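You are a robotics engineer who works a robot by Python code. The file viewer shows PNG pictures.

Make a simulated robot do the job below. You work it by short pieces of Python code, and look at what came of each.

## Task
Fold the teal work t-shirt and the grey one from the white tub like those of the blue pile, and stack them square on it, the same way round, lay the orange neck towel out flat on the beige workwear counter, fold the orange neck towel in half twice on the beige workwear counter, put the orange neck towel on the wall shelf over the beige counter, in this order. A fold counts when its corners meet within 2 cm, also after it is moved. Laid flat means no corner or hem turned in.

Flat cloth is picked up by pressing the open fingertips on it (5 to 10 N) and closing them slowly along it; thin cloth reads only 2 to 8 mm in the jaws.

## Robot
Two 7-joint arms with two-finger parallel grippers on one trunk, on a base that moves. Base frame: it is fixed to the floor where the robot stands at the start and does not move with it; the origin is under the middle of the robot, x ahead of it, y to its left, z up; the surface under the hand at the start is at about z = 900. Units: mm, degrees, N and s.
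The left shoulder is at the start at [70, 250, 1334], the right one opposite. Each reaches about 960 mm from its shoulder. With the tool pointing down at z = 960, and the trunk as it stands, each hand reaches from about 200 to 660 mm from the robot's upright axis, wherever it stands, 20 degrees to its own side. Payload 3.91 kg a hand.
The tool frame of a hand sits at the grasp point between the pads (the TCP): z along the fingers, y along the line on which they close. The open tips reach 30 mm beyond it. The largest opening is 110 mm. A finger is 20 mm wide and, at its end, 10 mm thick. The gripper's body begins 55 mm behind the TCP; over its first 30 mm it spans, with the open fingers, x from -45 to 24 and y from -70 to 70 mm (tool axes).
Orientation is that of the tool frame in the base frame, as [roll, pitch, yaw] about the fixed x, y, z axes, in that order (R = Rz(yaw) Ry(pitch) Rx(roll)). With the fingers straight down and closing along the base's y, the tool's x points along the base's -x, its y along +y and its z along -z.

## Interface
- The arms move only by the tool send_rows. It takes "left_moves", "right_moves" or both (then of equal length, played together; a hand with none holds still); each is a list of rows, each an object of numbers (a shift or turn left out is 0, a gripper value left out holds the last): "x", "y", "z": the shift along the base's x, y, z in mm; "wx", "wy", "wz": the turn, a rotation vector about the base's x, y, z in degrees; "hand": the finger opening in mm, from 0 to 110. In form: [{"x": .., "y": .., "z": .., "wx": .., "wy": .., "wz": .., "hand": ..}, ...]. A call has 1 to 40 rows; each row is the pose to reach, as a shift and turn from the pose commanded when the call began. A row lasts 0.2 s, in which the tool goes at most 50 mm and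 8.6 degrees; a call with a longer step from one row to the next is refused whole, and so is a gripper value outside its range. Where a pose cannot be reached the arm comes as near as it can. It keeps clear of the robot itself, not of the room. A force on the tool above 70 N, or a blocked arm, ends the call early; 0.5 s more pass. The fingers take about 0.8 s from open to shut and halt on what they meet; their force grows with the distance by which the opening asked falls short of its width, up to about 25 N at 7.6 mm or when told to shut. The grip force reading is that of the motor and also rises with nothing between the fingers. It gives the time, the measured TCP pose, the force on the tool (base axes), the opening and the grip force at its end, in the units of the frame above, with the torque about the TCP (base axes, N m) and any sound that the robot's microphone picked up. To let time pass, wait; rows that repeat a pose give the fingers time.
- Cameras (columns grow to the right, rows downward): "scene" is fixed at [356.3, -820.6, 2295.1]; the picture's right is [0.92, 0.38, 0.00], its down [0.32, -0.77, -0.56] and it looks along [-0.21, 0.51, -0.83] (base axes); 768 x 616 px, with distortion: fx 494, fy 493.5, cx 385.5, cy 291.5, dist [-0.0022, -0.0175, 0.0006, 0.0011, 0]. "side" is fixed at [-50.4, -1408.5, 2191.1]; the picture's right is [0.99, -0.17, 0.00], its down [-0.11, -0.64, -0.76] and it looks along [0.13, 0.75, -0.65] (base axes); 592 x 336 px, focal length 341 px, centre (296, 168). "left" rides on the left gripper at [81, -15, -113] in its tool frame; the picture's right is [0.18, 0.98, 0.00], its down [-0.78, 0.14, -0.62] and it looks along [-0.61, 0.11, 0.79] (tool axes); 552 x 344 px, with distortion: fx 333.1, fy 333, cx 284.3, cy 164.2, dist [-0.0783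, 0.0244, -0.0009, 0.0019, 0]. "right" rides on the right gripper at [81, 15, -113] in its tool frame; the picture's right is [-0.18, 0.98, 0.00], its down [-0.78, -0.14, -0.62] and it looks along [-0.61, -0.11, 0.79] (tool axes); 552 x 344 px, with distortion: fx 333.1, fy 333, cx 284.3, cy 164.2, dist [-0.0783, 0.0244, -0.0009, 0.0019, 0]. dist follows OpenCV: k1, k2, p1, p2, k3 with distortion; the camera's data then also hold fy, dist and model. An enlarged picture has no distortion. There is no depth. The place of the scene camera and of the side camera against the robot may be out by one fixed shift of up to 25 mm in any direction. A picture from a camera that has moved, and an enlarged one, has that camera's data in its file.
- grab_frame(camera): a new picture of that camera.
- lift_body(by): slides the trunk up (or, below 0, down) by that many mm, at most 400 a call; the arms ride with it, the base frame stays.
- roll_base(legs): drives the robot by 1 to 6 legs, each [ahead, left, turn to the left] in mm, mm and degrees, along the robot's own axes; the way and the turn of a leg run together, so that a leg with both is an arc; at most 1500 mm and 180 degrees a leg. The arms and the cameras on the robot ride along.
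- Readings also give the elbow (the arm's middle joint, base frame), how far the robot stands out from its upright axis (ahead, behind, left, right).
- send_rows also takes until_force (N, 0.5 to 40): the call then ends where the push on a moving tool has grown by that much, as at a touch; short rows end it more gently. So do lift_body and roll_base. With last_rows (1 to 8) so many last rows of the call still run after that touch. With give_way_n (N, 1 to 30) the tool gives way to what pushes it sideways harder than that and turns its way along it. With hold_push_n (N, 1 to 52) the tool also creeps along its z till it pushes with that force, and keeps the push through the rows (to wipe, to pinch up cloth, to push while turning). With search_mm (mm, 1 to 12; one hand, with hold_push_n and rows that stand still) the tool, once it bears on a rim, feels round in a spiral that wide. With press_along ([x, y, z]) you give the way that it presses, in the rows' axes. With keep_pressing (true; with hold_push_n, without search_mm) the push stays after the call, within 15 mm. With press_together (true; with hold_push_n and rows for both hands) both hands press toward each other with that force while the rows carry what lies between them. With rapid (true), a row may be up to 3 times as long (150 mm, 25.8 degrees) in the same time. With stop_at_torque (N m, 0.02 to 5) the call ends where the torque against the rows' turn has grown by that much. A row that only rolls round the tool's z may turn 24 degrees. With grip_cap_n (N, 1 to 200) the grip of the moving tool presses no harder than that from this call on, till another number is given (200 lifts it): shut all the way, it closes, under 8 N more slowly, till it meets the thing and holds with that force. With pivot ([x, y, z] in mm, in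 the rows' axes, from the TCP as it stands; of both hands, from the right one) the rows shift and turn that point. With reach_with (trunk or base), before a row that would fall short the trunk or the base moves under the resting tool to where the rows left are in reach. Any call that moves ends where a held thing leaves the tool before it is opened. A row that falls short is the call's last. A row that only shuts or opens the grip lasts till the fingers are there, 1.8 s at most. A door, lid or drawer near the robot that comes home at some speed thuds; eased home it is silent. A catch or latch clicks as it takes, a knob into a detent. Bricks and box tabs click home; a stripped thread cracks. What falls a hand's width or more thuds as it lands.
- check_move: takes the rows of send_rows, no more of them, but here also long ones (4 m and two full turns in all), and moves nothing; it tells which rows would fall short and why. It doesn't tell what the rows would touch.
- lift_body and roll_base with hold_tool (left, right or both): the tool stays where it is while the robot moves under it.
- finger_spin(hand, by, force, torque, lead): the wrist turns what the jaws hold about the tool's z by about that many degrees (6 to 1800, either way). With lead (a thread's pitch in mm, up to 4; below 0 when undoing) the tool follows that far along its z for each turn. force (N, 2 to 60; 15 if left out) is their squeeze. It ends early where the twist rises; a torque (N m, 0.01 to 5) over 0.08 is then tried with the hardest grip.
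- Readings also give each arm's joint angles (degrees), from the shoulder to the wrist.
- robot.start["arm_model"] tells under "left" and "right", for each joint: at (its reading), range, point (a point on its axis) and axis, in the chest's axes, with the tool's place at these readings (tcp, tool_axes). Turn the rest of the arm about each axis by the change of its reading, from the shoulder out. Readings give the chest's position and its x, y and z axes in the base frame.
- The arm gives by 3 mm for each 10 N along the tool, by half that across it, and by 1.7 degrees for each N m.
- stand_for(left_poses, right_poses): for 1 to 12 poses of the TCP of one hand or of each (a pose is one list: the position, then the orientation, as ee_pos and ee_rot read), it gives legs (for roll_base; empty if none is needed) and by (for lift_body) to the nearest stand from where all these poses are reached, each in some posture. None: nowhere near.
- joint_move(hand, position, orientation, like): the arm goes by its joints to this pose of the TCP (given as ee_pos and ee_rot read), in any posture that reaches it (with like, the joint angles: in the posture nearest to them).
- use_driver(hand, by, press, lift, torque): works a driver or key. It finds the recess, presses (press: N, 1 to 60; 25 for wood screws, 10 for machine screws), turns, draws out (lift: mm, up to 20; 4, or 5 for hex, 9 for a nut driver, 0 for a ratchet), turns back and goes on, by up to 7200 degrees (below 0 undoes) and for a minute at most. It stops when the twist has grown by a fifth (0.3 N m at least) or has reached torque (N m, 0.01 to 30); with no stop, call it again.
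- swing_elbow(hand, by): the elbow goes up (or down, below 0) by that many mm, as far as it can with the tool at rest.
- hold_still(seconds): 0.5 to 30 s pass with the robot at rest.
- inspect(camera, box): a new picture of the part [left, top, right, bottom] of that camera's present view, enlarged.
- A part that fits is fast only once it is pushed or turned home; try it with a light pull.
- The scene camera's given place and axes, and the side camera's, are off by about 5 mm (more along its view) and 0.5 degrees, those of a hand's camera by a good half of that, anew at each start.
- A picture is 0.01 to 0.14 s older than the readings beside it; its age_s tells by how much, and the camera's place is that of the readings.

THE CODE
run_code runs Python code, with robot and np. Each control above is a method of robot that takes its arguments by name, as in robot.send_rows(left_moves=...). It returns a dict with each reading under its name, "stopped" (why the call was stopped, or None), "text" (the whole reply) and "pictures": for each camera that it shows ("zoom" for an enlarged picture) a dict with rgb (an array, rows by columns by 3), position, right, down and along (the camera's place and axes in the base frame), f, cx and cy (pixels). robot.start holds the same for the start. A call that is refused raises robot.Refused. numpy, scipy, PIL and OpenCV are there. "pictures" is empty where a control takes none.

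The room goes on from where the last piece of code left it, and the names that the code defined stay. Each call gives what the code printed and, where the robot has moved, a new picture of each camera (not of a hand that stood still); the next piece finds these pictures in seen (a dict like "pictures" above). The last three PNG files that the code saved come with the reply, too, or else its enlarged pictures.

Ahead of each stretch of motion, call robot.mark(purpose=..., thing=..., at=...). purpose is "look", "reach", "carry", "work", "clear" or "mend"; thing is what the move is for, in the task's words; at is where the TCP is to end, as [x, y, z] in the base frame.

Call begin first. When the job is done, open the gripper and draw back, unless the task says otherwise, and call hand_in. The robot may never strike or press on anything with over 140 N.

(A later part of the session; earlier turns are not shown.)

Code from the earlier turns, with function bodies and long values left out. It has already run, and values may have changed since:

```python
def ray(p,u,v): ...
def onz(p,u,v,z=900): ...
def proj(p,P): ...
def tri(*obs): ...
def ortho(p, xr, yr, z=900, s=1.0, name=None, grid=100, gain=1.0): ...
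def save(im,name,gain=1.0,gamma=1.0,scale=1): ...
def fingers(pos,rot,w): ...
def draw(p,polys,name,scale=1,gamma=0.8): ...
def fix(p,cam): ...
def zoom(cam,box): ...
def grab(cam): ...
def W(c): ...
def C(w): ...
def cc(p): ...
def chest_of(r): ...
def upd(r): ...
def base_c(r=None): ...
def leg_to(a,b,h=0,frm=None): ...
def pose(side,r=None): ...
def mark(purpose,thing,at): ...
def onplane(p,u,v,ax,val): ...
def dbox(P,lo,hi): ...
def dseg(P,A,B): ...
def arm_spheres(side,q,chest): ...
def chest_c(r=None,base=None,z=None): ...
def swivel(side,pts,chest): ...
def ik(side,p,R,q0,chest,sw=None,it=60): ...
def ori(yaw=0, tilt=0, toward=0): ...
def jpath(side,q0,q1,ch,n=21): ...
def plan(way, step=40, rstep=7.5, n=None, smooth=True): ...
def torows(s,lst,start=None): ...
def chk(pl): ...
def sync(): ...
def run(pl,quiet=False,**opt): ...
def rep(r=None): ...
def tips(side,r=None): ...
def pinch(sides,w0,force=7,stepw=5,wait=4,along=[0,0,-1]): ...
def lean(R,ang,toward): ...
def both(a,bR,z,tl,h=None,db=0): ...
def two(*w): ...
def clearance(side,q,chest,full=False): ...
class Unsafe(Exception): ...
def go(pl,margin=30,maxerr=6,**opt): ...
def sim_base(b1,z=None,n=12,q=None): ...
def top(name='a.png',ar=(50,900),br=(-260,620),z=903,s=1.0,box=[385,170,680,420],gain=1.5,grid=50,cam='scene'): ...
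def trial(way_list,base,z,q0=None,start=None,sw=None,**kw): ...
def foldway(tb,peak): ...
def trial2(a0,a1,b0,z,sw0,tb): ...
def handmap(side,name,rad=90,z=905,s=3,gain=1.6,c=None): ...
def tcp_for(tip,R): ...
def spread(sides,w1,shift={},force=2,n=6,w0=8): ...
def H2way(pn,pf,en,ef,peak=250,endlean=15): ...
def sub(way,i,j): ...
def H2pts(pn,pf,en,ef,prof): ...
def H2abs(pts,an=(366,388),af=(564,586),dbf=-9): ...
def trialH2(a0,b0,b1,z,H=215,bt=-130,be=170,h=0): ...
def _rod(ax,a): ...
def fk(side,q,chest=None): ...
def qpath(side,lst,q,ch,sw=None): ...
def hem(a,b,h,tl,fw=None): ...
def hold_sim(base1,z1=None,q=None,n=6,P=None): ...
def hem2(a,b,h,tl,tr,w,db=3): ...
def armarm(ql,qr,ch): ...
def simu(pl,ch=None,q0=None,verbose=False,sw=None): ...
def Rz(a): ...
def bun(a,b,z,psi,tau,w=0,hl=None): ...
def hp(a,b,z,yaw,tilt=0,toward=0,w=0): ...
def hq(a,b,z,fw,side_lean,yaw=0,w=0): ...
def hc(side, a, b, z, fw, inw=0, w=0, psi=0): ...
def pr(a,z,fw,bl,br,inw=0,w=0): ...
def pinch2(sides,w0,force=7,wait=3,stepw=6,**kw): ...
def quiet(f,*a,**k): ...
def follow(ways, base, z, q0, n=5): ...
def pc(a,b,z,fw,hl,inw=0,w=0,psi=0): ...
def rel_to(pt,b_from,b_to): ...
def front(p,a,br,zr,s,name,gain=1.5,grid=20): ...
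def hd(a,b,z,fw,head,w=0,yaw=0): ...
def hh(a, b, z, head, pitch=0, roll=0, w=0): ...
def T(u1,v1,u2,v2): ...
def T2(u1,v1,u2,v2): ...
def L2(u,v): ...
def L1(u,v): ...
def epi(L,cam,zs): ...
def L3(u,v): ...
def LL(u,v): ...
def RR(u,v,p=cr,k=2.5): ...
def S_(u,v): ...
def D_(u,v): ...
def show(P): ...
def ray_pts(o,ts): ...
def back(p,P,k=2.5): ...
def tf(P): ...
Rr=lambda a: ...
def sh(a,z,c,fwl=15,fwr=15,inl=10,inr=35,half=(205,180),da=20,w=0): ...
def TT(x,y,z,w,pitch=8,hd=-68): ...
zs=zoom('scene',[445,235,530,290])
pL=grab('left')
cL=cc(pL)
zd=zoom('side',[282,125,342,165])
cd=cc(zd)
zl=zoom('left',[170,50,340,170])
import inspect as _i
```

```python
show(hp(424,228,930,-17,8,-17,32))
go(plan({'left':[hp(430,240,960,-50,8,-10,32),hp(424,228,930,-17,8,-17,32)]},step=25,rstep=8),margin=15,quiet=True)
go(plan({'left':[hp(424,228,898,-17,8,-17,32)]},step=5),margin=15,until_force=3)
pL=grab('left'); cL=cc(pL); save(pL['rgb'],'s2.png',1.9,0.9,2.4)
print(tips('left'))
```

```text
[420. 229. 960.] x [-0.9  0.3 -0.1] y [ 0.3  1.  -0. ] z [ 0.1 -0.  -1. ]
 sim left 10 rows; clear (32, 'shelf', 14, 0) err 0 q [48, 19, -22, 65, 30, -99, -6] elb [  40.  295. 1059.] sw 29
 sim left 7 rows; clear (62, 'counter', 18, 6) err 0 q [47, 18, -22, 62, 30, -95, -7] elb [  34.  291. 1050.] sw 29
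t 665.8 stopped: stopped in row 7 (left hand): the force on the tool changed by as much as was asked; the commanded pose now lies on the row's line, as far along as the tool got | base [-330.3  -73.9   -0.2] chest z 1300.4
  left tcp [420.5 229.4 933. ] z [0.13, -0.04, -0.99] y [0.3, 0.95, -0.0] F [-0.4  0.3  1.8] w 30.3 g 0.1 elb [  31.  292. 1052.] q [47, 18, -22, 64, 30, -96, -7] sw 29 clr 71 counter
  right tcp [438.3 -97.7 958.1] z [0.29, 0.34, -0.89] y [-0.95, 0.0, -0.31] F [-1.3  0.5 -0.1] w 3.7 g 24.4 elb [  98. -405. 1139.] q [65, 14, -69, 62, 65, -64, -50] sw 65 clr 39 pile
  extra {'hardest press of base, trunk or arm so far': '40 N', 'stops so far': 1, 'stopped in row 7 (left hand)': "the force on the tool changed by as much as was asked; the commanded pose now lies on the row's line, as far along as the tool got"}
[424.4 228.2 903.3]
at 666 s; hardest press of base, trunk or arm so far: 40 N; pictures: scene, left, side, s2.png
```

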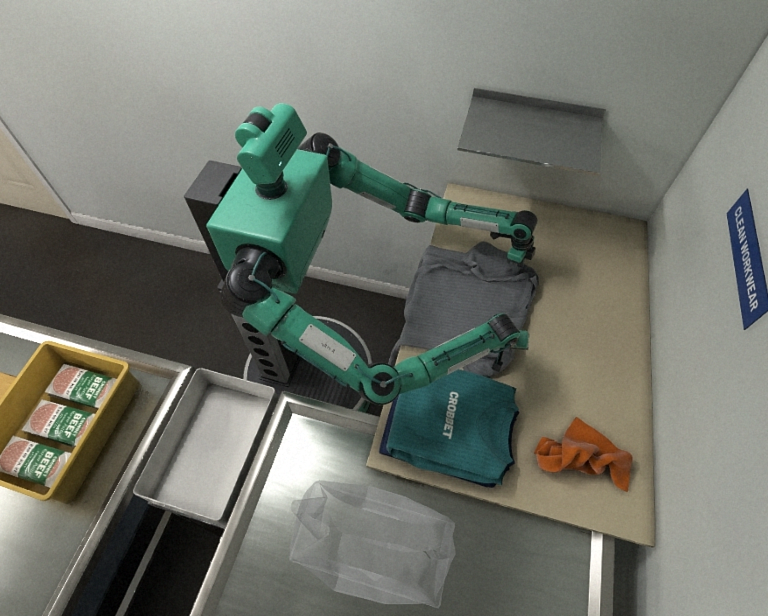

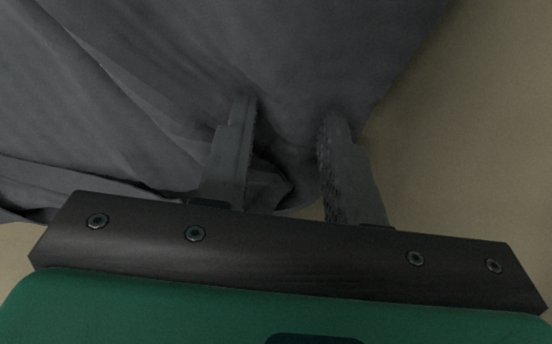

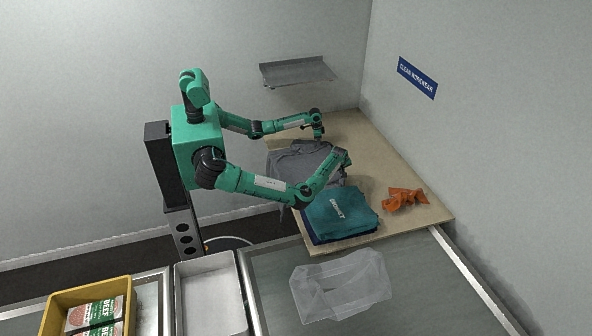

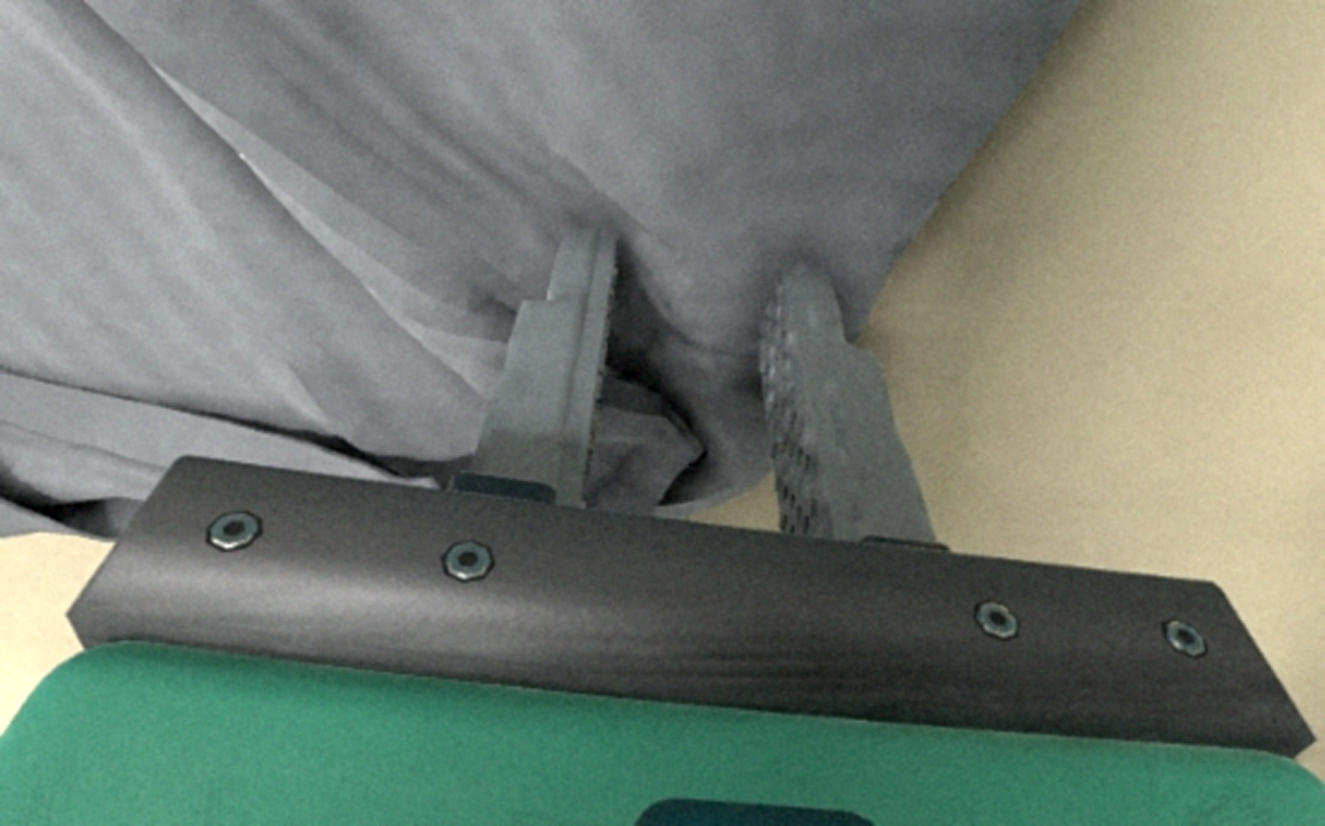

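```python
pinch2(['left'],30,force=4,wait=1,stepw=6)
go(plan({'left':[hp(426,232,935,-20,8,-17,0)]},step=12),margin=15,grip_cap_n=20)
pL=grab('left'); cL=cc(pL); save(pL['rgb'],'s2.png',1.9,0.9,2.4)
zs=zoom('scene',[465,235,550,305]); cs=cc(zs); save(zs['rgb'],'s1.png',1.7,1.0,1.5)
```

```text
t 668.2 stopped: None | base [-330.3  -73.9   -0.2] chest z 1300.4
  left tcp [420.6 229.8 933. ] z [0.13, -0.04, -0.99] y [0.3, 0.95, 0.0] F [-0.9  0.4  4.1] w 3.7 g 24.9 elb [  31.  293. 1051.] q [46, 19, -22, 64, 30, -96, -7] sw 29 clr 70 counter
  right tcp [438.3 -97.9 958.1] z [0.29, 0.34, -0.89] y [-0.95, 0.0, -0.31] F [-1.   0.2 -0.2] w 3.7 g 24.8 elb [  98. -405. 1139.] q [65, 14, -69, 62, 65, -64, -50] sw 65 clr 38 pile
  extra {'left_mean force': [-0.72, 0.43, 4.01], 'right_mean force': [-0.92, 0.11, -0.23], 'hardest press of base, trunk or arm so far': '40 N', 'stops so far': 1}
 sim left 3 rows; clear (78, 'counter', 18, 0) err 0 q [49, 19, -22, 64, 31, -99, -9] elb [  42.  298. 1063.] sw 29
t 669.3 stopped: None | base [-330.3  -73.9   -0.2] chest z 1300.4
  left tcp [421.5 233.2 963.1] z [0.13, -0.04, -0.99] y [0.34, 0.94, 0.0] F [-0.9  0.5  0.1] w 3.3 g 25.1 elb [  38.  298. 1062.] q [48, 19, -22, 65, 31, -99, -9] sw 29 clr 88 shelf
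  right tcp [438.4 -97.8 958.2] z [0.29, 0.34, -0.89] y [-0.95, 0.0, -0.31] F [-1.   0.3  0. ] w 3.7 g 25.1 elb [  98. -405. 1139.] q [65, 14, -69, 62, 65, -64, -50] sw 65 clr 39 pile
  extra {'hardest press of base, trunk or arm so far': '40 N', 'stops so far': 1}
at 670 s; hardest press of base, trunk or arm so far: 40 N; pictures: scene, left, side, s2.png, s1.png
```

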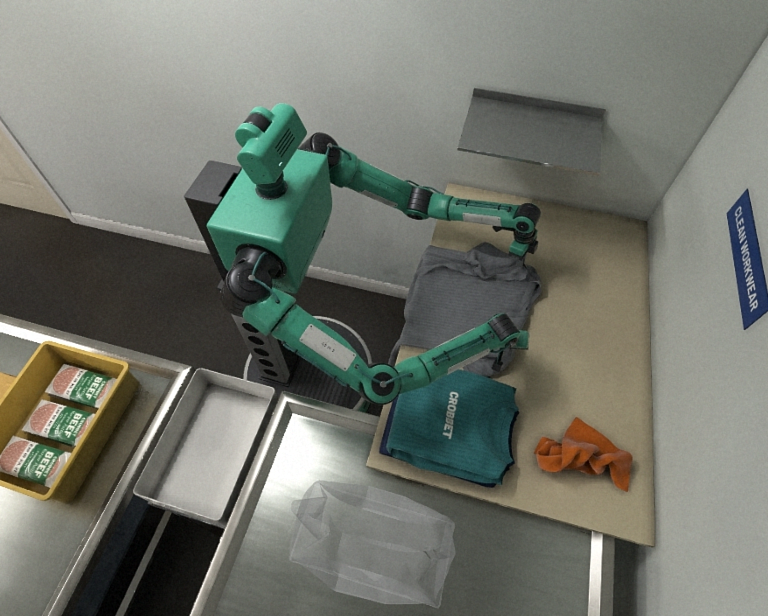

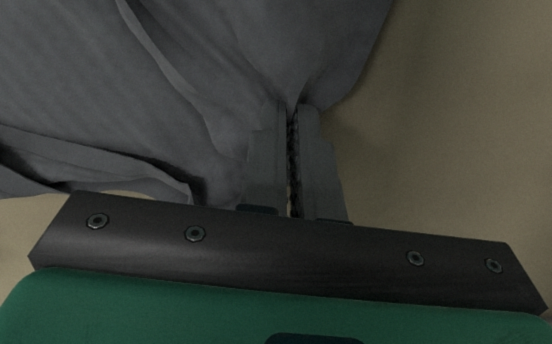

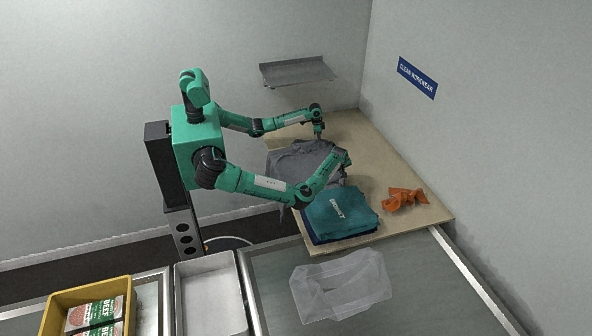

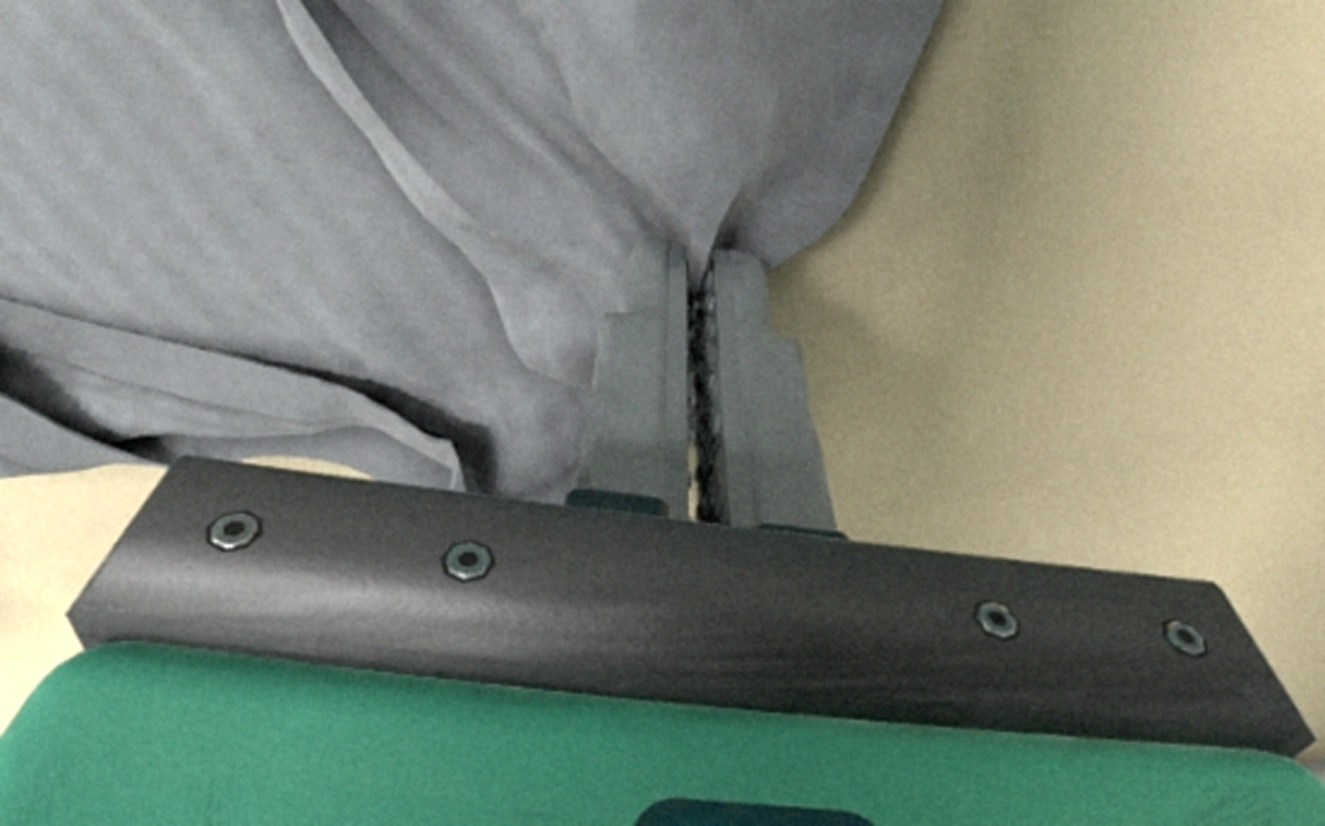

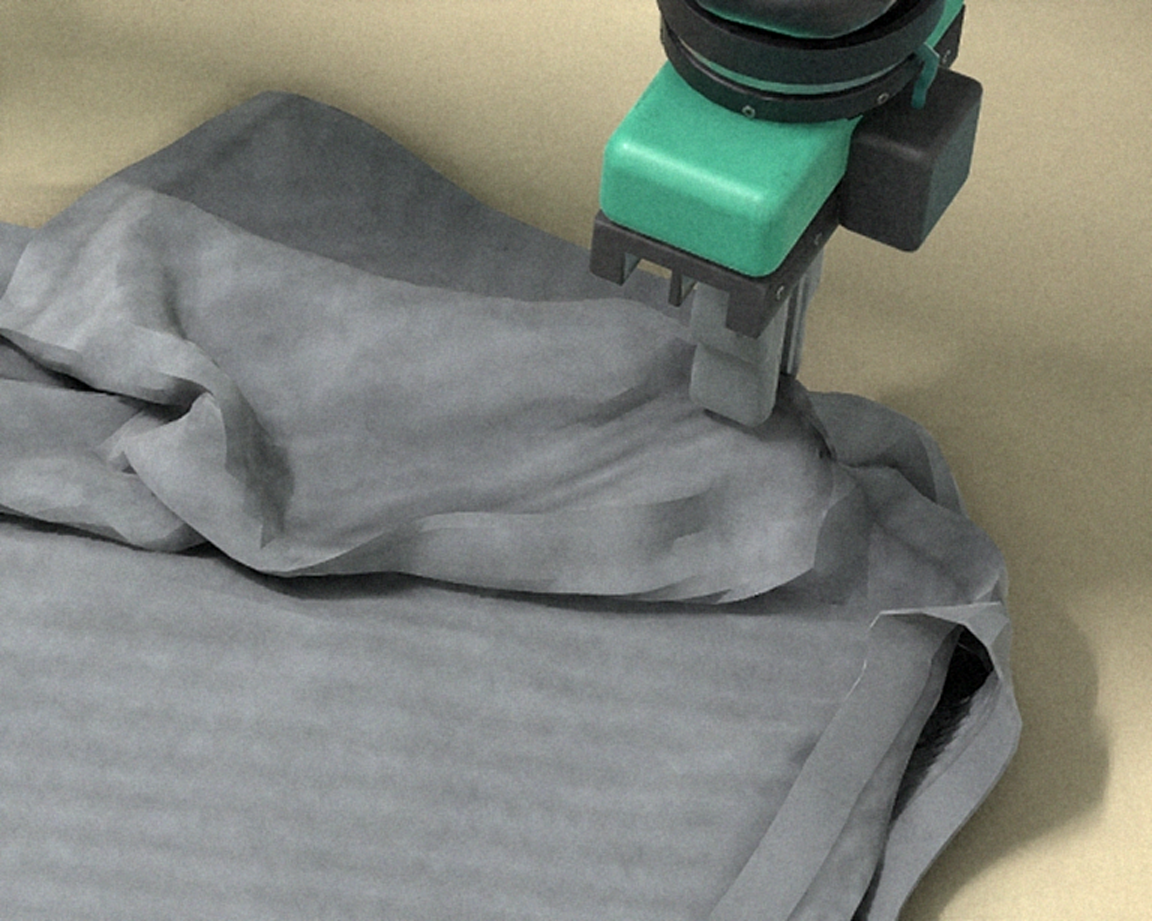

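```python
mark('carry','grey work t-shirt',(520,305,1000))
w=two((hp(455,270,965,-55,12,-25,0),hc('right',455,-88,960,20,25,0,0)),(hc('left',525,312,968,22,8,0,0),hc('right',500,-85,975,25,30,0,0)))
go(plan(w,step=16,rstep=7),margin=20)
top('s1.png',(0,700),(-300,600),905,1.3,[350,170,640,420])
zd=zoom('side',[250,110,360,210]); cd=cc(zd); save(zd['rgb'],'s3.png',1.3,0.9,2.4)
```

```text
sim left 11 rows; clear (36, 'shelf', 14, 7) err 0 q [61, 25, -29, 43, 46, -76, -92] elb [  74.  331. 1137.] sw 38
 sim right 11 rows; clear (40, 'pile', 19, 0) err 0 q [66, 12, -63, 53, 72, -56, -66] elb [ 106. -392. 1147.] sw 61
t 672.3 stopped: None | base [-330.3  -73.9   -0.2] chest z 1300.6
  left tcp [514.7 316.1 994.7] z [0.38, -0.14, -0.92] y [0.92, 0.0, 0.38] F [-1.4 -1.6  0. ] w 3.0 g 25.0 elb [  69.  334. 1134.] q [60, 25, -29, 45, 46, -76, -91] sw 38 clr 40 shelf
  right tcp [489.7 -98.8 997.8] z [0.37, 0.5, -0.78] y [-0.91, 0.0, -0.42] F [-1.2  1.7  0.2] w 3.7 g 24.5 elb [ 102. -396. 1145.] q [65, 12, -62, 55, 71, -56, -65] sw 60 clr 52 pile
  extra {'hardest press of base, trunk or arm so far': '40 N', 'stops so far': 1}
at 674 s; hardest press of base, trunk or arm so far: 40 N; pictures: scene, right, left, side, s1.png, s3.png
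```

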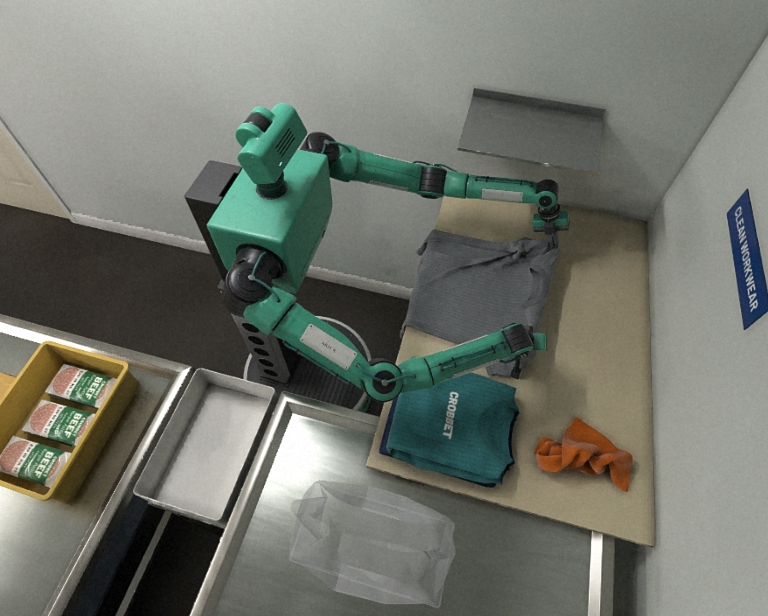

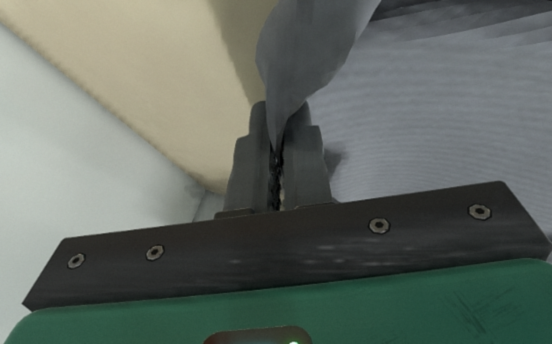

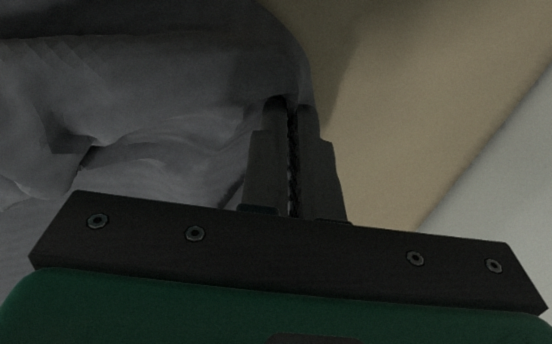

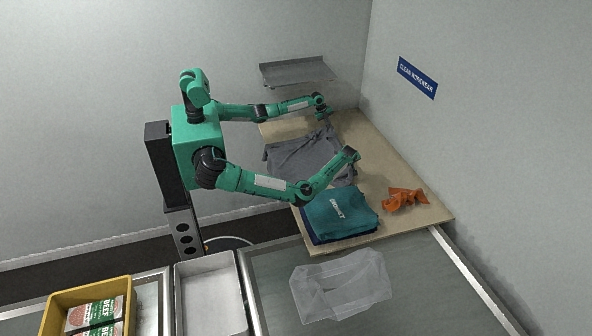

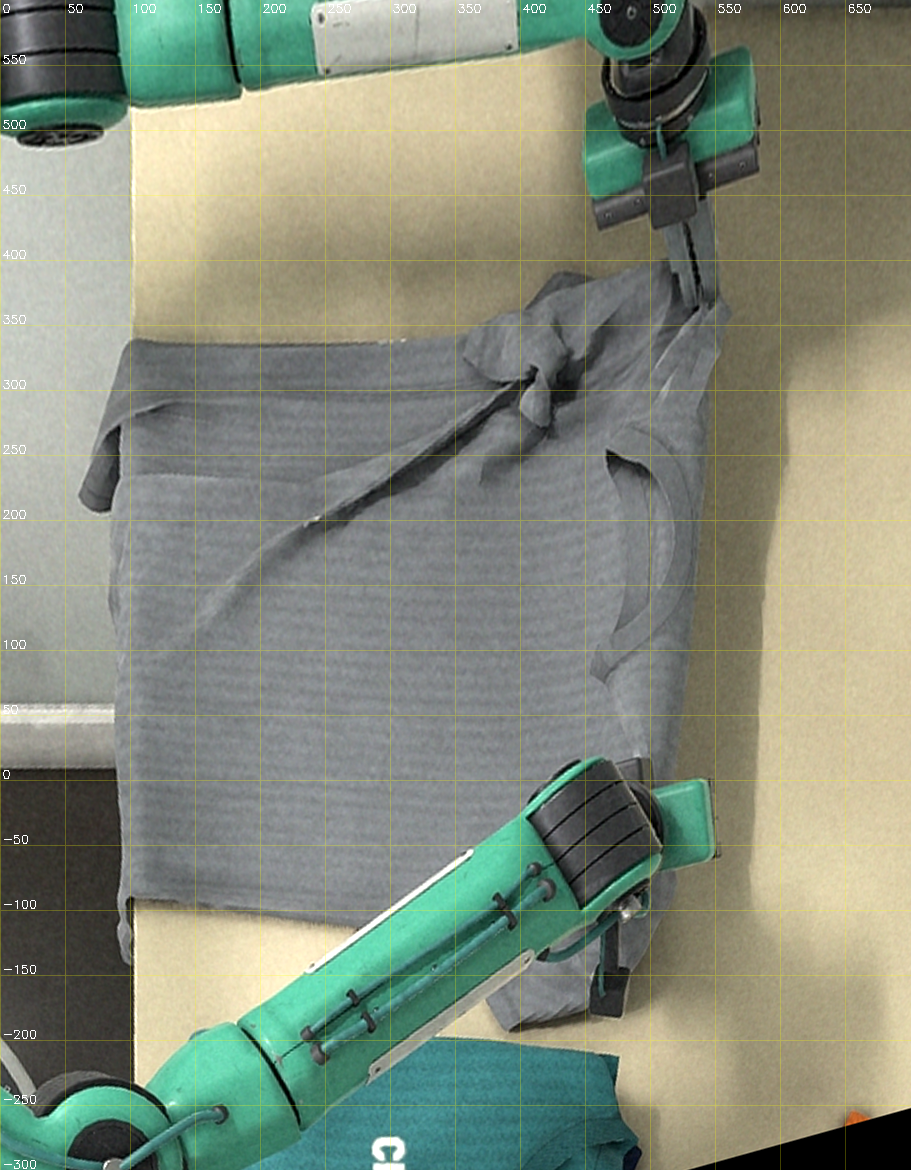

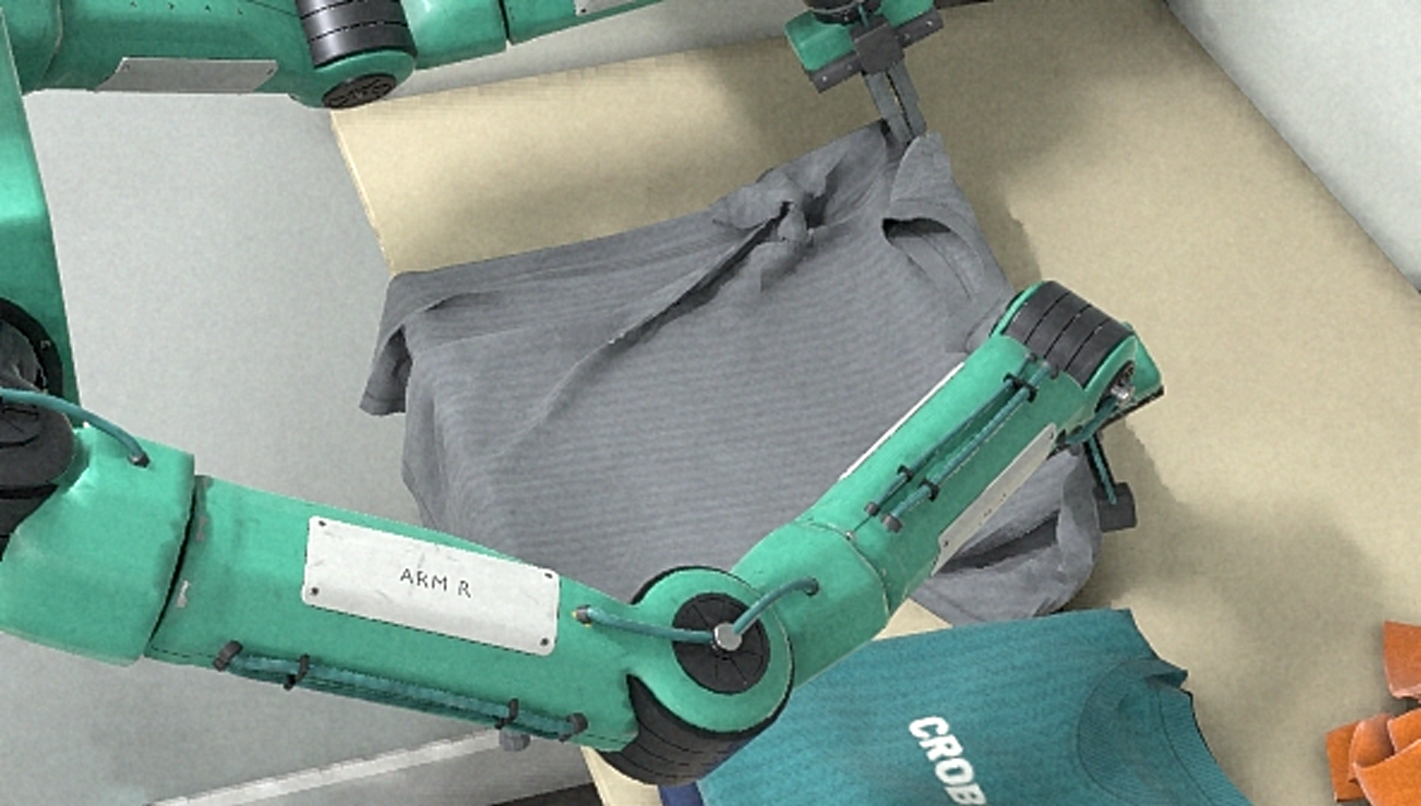

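```python
print(sim_base((-110,-73,0)))
mark('carry','grey work t-shirt',(745,315,1000))
r=upd(robot.roll_base(legs=[leg_to(-110,-73,0)])); sync(); rep()
top('s1.png',(0,900),(-300,600),905,1.2,[350,170,680,440])
zd=zoom('side',[250,100,400,210]); cd=cc(zd); save(zd['rgb'],'s3.png',1.3,0.9,2.4)
```

```text
sim base {'left': (35, 'shelf', 4, np.float64(1.0)), 'right': (54, 'pile', 19, np.float64(0.18))}
35.37525592087982
t 676.5 stopped: None | base [-113.3  -74.7    0.1] chest z 1300.6
  left tcp [730.8 323.5 995.9] z [0.38, -0.14, -0.92] y [0.93, 0.0, 0.38] F [-1.2 -1.5  0.4] w 3.0 g 24.8 elb [ 285.  338. 1135.] q [60, 25, -29, 45, 46, -76, -92] sw 38 clr 36 shelf
  right tcp [708.4 -92.2 998.4] z [0.37, 0.5, -0.78] y [-0.91, -0.0, -0.43] F [-0.9  2.7  0. ] w 3.7 g 24.6 elb [ 323. -392. 1144.] q [65, 12, -62, 55, 71, -56, -65] sw 60 clr 108 counter
  extra {'hardest press of base, trunk or arm so far': '40 N', 'stops so far': 1}
at 677 s; hardest press of base, trunk or arm so far: 40 N; pictures: scene, right, left, side, s1.png, s3.png
```

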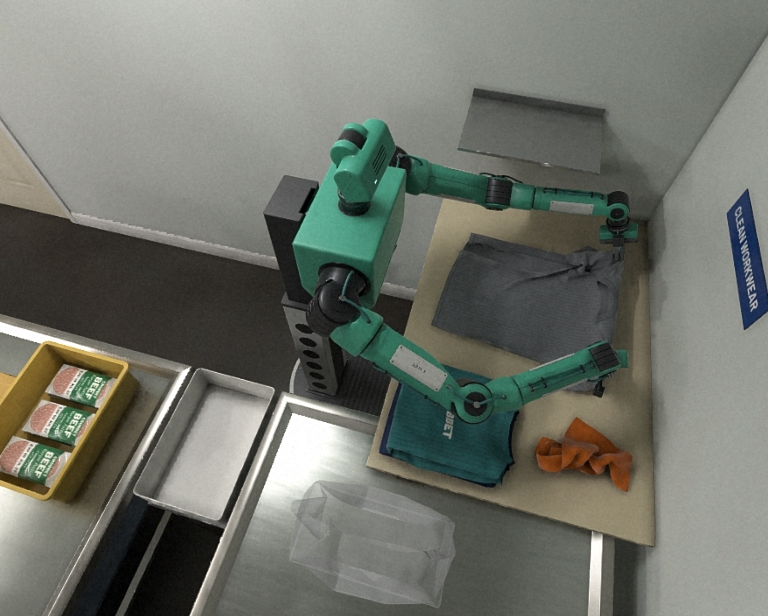

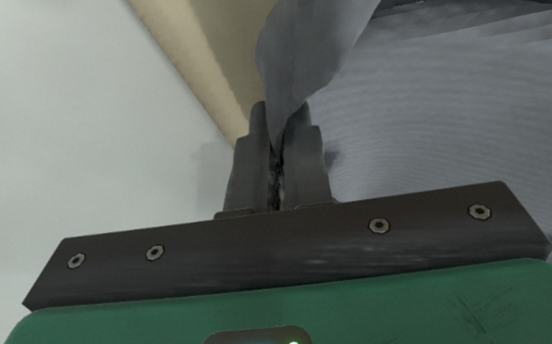

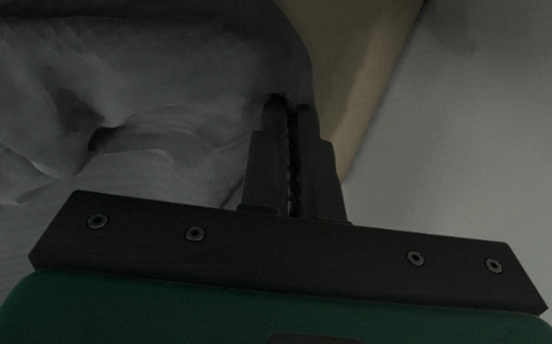

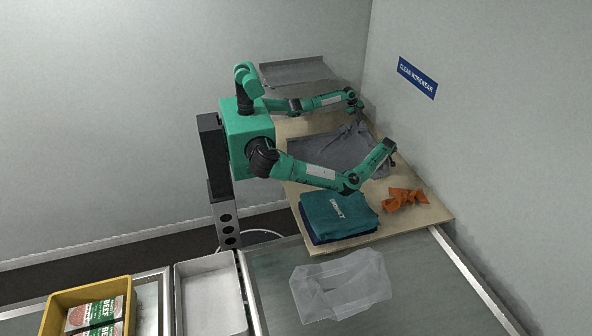

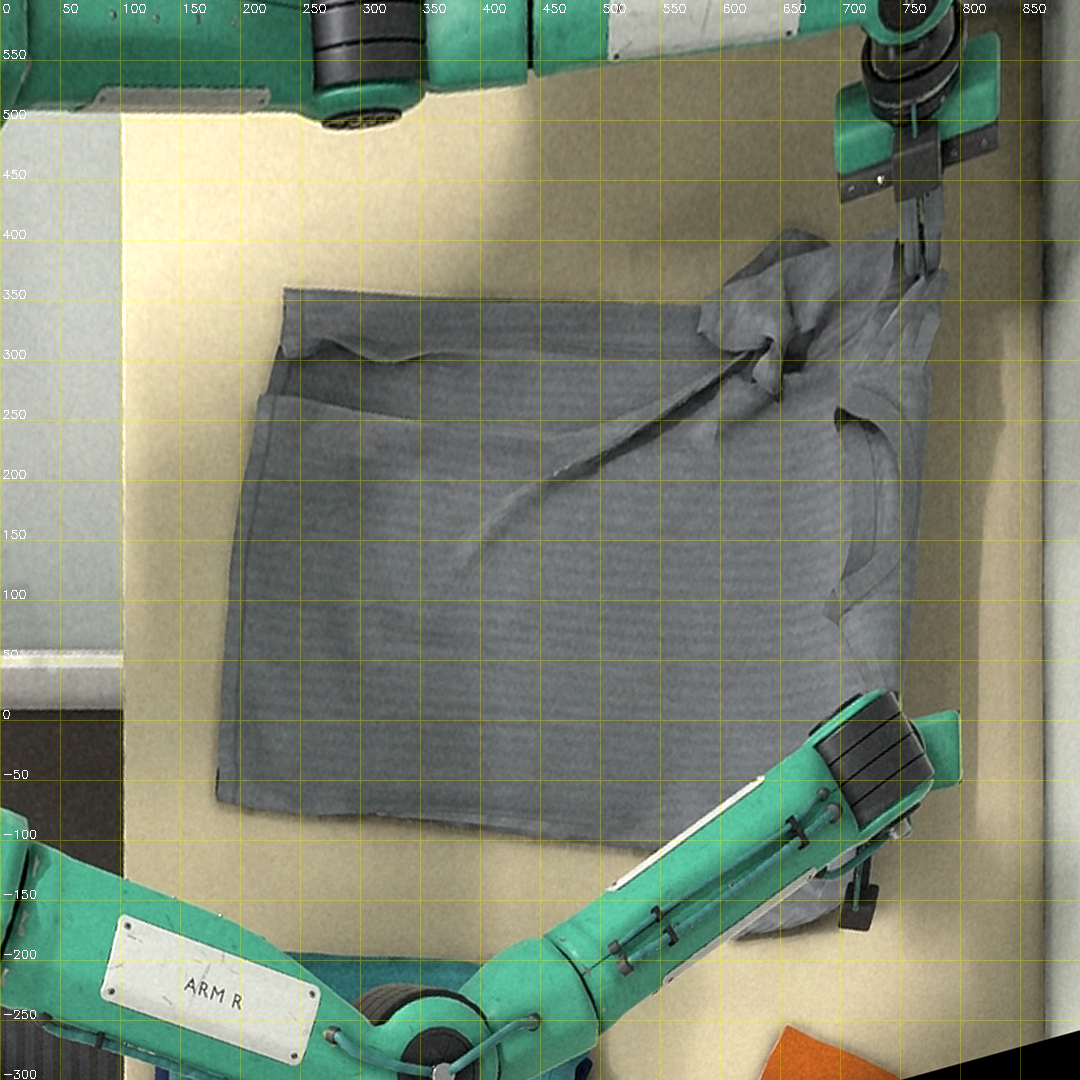

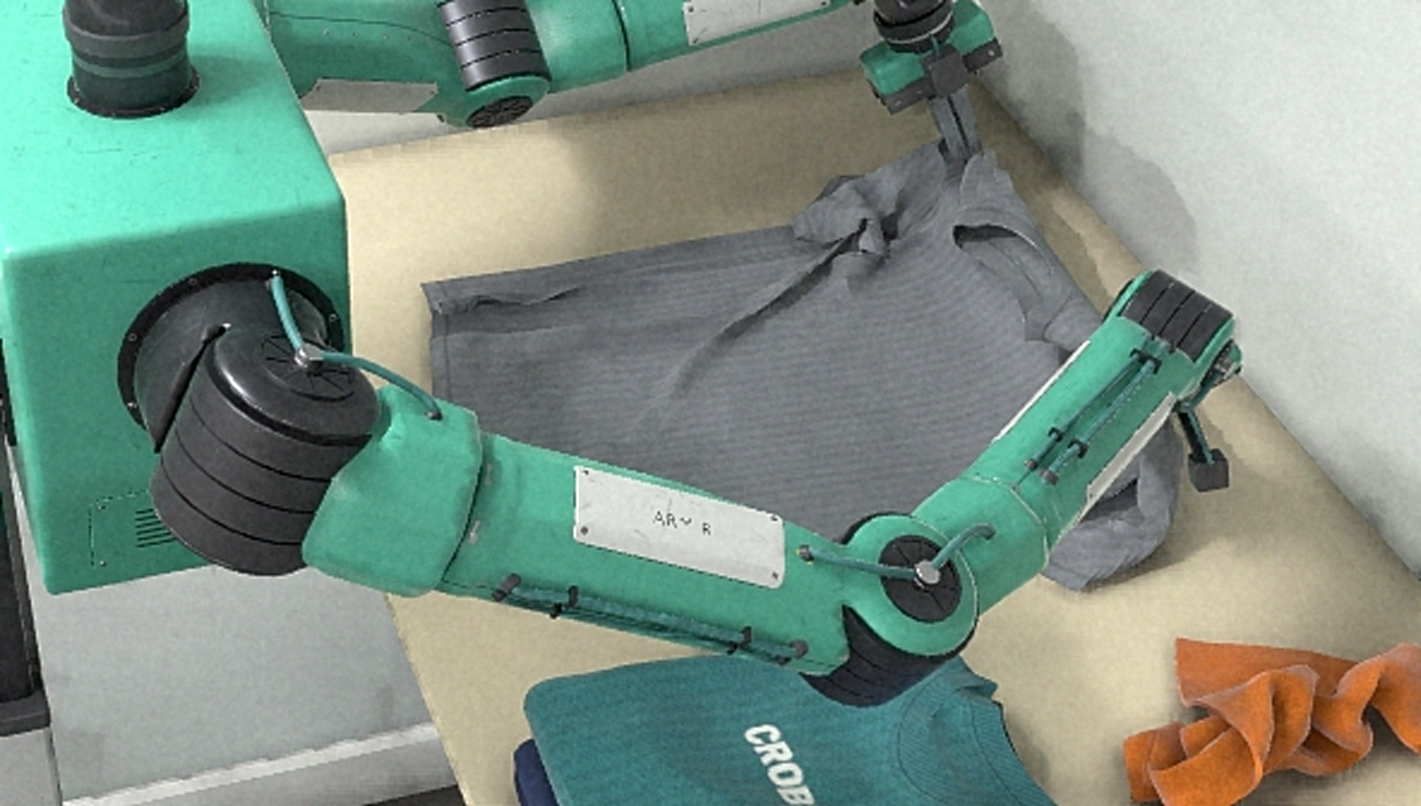

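```python
zs=zoom('scene',[555,225,645,300]); cs=cc(zs); save(zs['rgb'],'s1.png',2.0,1.0,1.6)
zd=zoom('side',[335,105,385,160]); cd=cc(zd); save(zd['rgb'],'s2.png',1.6,1.0,2.4)
zl=zoom('left',[0,0,340,210]); cl=cc(zl); save(zl['rgb'],'s3.png',2.6,0.9,2.4)
```

```text
at 677 s; hardest press of base, trunk or arm so far: 40 N; pictures: s1.png, s2.png, s3.png
```

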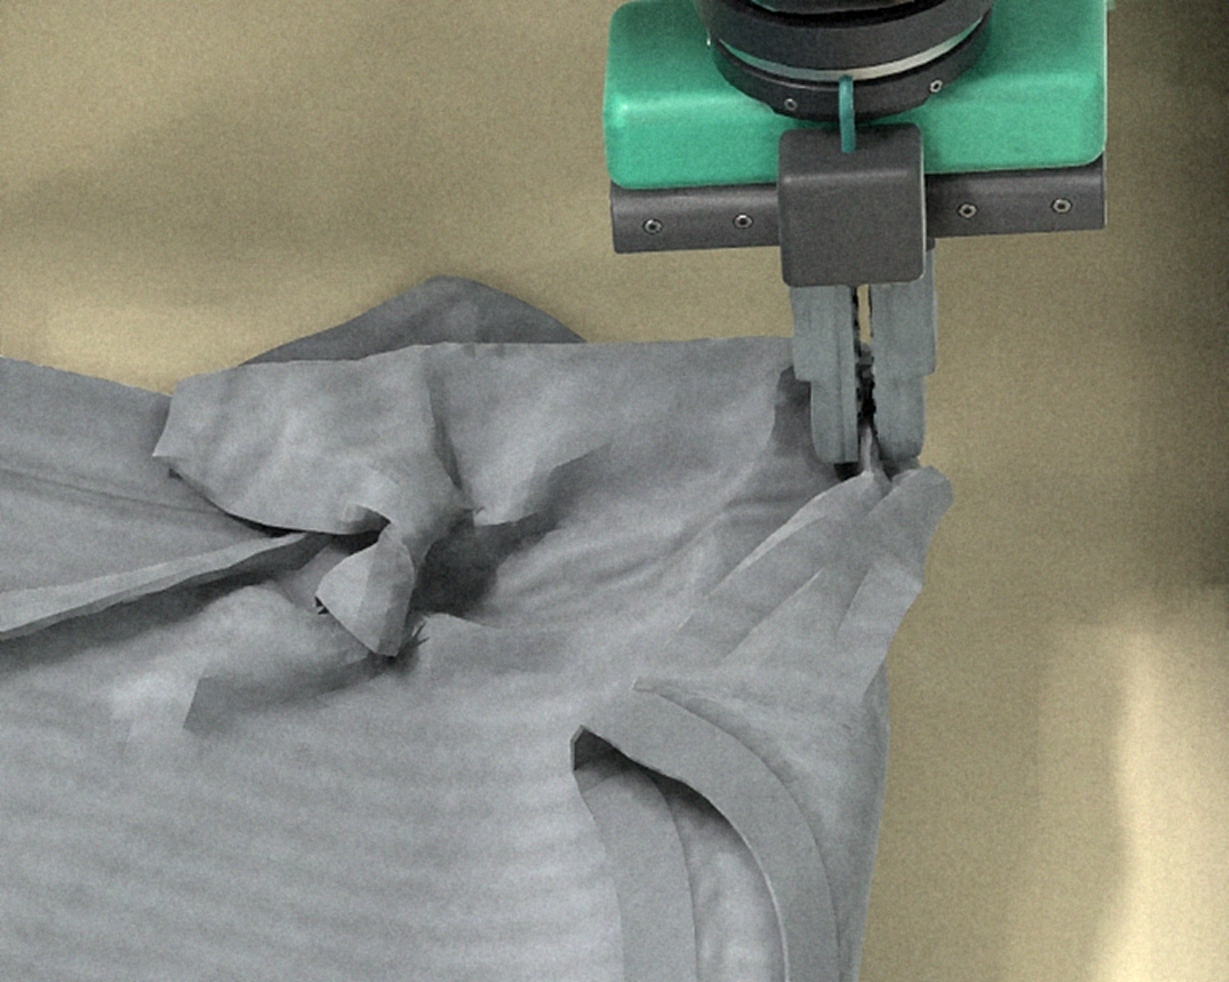

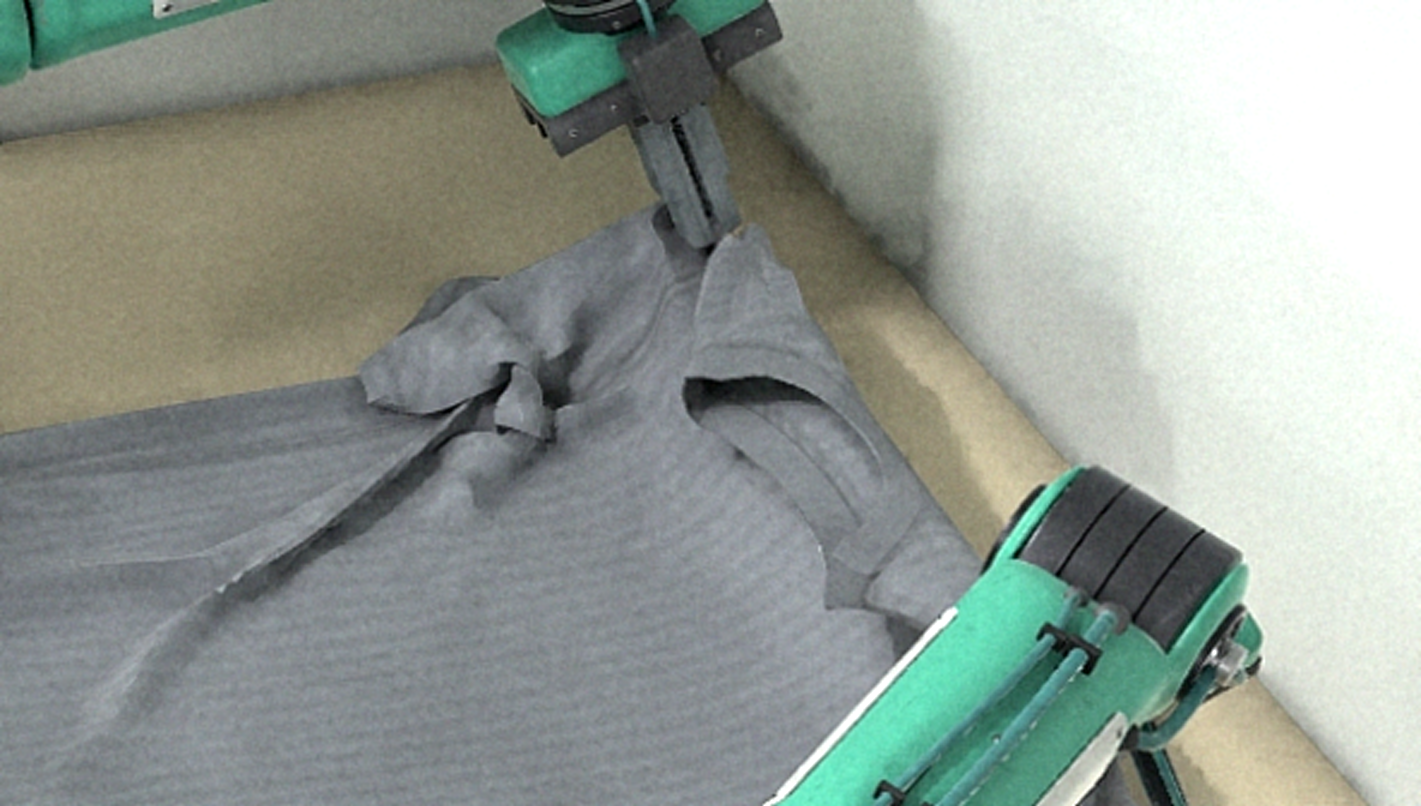

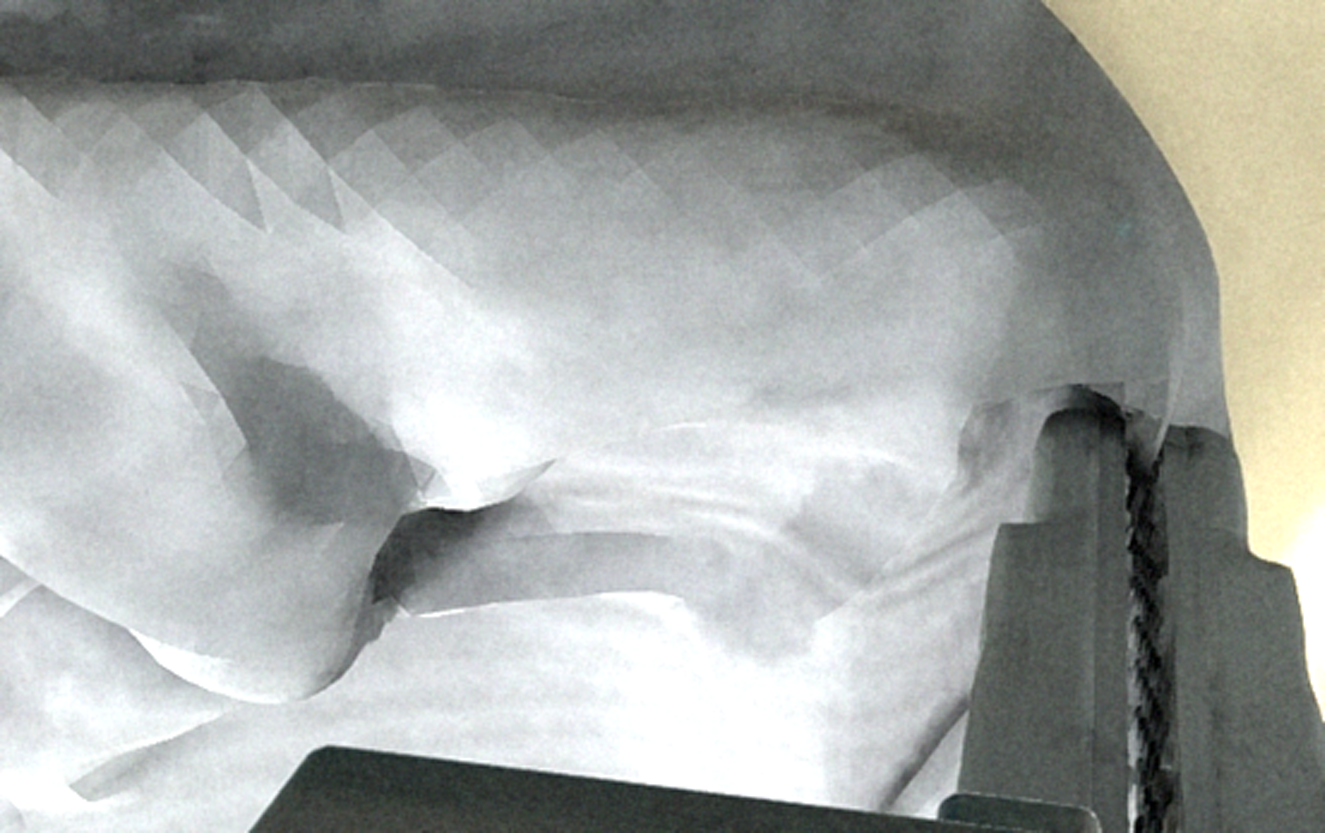

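```python
print(tips('left'),tips('right'))
w=two((hc('left',752,314,935,8,8,0,0),hc('right',735,-79,945,8,30,0,0)),(hc('left',758,314,909,-3,8,0,0),hc('right',746,-79,916,-3,30,0,0)))
go(plan(w,step=14,rstep=6),margin=15)
zd=zoom('side',[335,105,405,190]); cd=cc(zd); save(zd['rgb'],'s2.png',1.6,1.0,2.4)
zs=zoom('scene',[545,225,655,400]); cs=cc(zs); save(zs['rgb'],'s1.png',1.8,1.0,1.6)
```

```text
[742.1 319.2 968.4] [719.5 -77.1 974.9]
 sim left 6 rows; clear (20, 'shelf', 7, 1) err 75 q [71, 16, -35, 17, 44, -85, -97] elb [ 333.  277. 1189.] sw 39
 sim right 6 rows; clear (72, 'counter', 18, 5) err 61 q [72, -3, -60, 15, 85, -74, -79] elb [ 345. -281. 1185.] sw 57
Traceback (most recent call last):
  File "code244", line 3, in <module>
    go(plan(w,step=14,rstep=6),margin=15)
    ~~^^^^^^^^^^^^^^^^^^^^^^^^^^^^^^^^^^^
  File "code24", line 25, in go
    if o['clear']<margin or o['err']>maxerr: raise Unsafe('not run: clearance %s, ik error %s'%(o['clear'],o['err']))
                                             ^^^^^^^^^^^^^^^^^^^^^^^^^^^^^^^^^^^^^^^^^^^^^^^^^^^^^^^^^^^^^^^^^^^^^^^^
Unsafe: not run: clearance 20, ik error 75.35858345053725
at 677 s; hardest press of base, trunk or arm so far: 40 N; pictures: none, as the robot has not moved
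```

```python
w=two((hc('left',754,315,964,20,8,0,0),hc('right',742,-79,972,18,30,0,0)))
go(plan(w,step=10,rstep=4),margin=15,quiet=True)
print(sim_base(base_c(),1246))
r=upd(robot.lift_body(by=-54)); sync(); rep()
zd=zoom('side',[335,105,405,190]); cd=cc(zd); save(zd['rgb'],'s2.png',1.6,1.0,2.4)
zs=zoom('scene',[545,225,655,400]); cs=cc(zs); save(zs['rgb'],'s1.png',1.8,1.0,1.6)
```

```text
sim left 3 rows; clear (36, 'shelf', 5, 2) err 0 q [65, 21, -30, 34, 45, -75, -95] elb [ 310.  315. 1159.] sw 37
 sim right 3 rows; clear (83, 'fwall', 18, 2) err 0 q [70, 4, -60, 35, 78, -61, -75] elb [ 343. -335. 1173.] sw 57
 sim base {'left': (59, 'counter', 18, np.float64(0.0)), 'right': (60, 'counter', 17, np.float64(0.0))}
59.15198352469076
t 679.6 stopped: None | base [-113.3  -74.7    0.1] chest z 1247.3
  left tcp [743.7 319.  938.5] z [0.34, -0.14, -0.93] y [0.94, 0.0, 0.35] F [-0.2 -0.9  1.2] w 3.0 g 24.7 elb [ 304.  318. 1101.] q [64, 22, -29, 36, 45, -75, -94] sw 36 clr 59 counter
  right tcp [734.8 -94.  942.8] z [0.27, 0.5, -0.82] y [-0.95, 0.0, -0.31] F [-0.7  1.2  0.7] w 3.7 g 25.4 elb [ 339. -342. 1119.] q [70, 5, -60, 37, 78, -61, -74] sw 58 clr 59 counter
  extra {'hardest press of base, trunk or arm so far': '40 N', 'stops so far': 1}
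at 680 s; hardest press of base, trunk or arm so far: 40 N; pictures: scene, right, left, side, s2.png, s1.png
```

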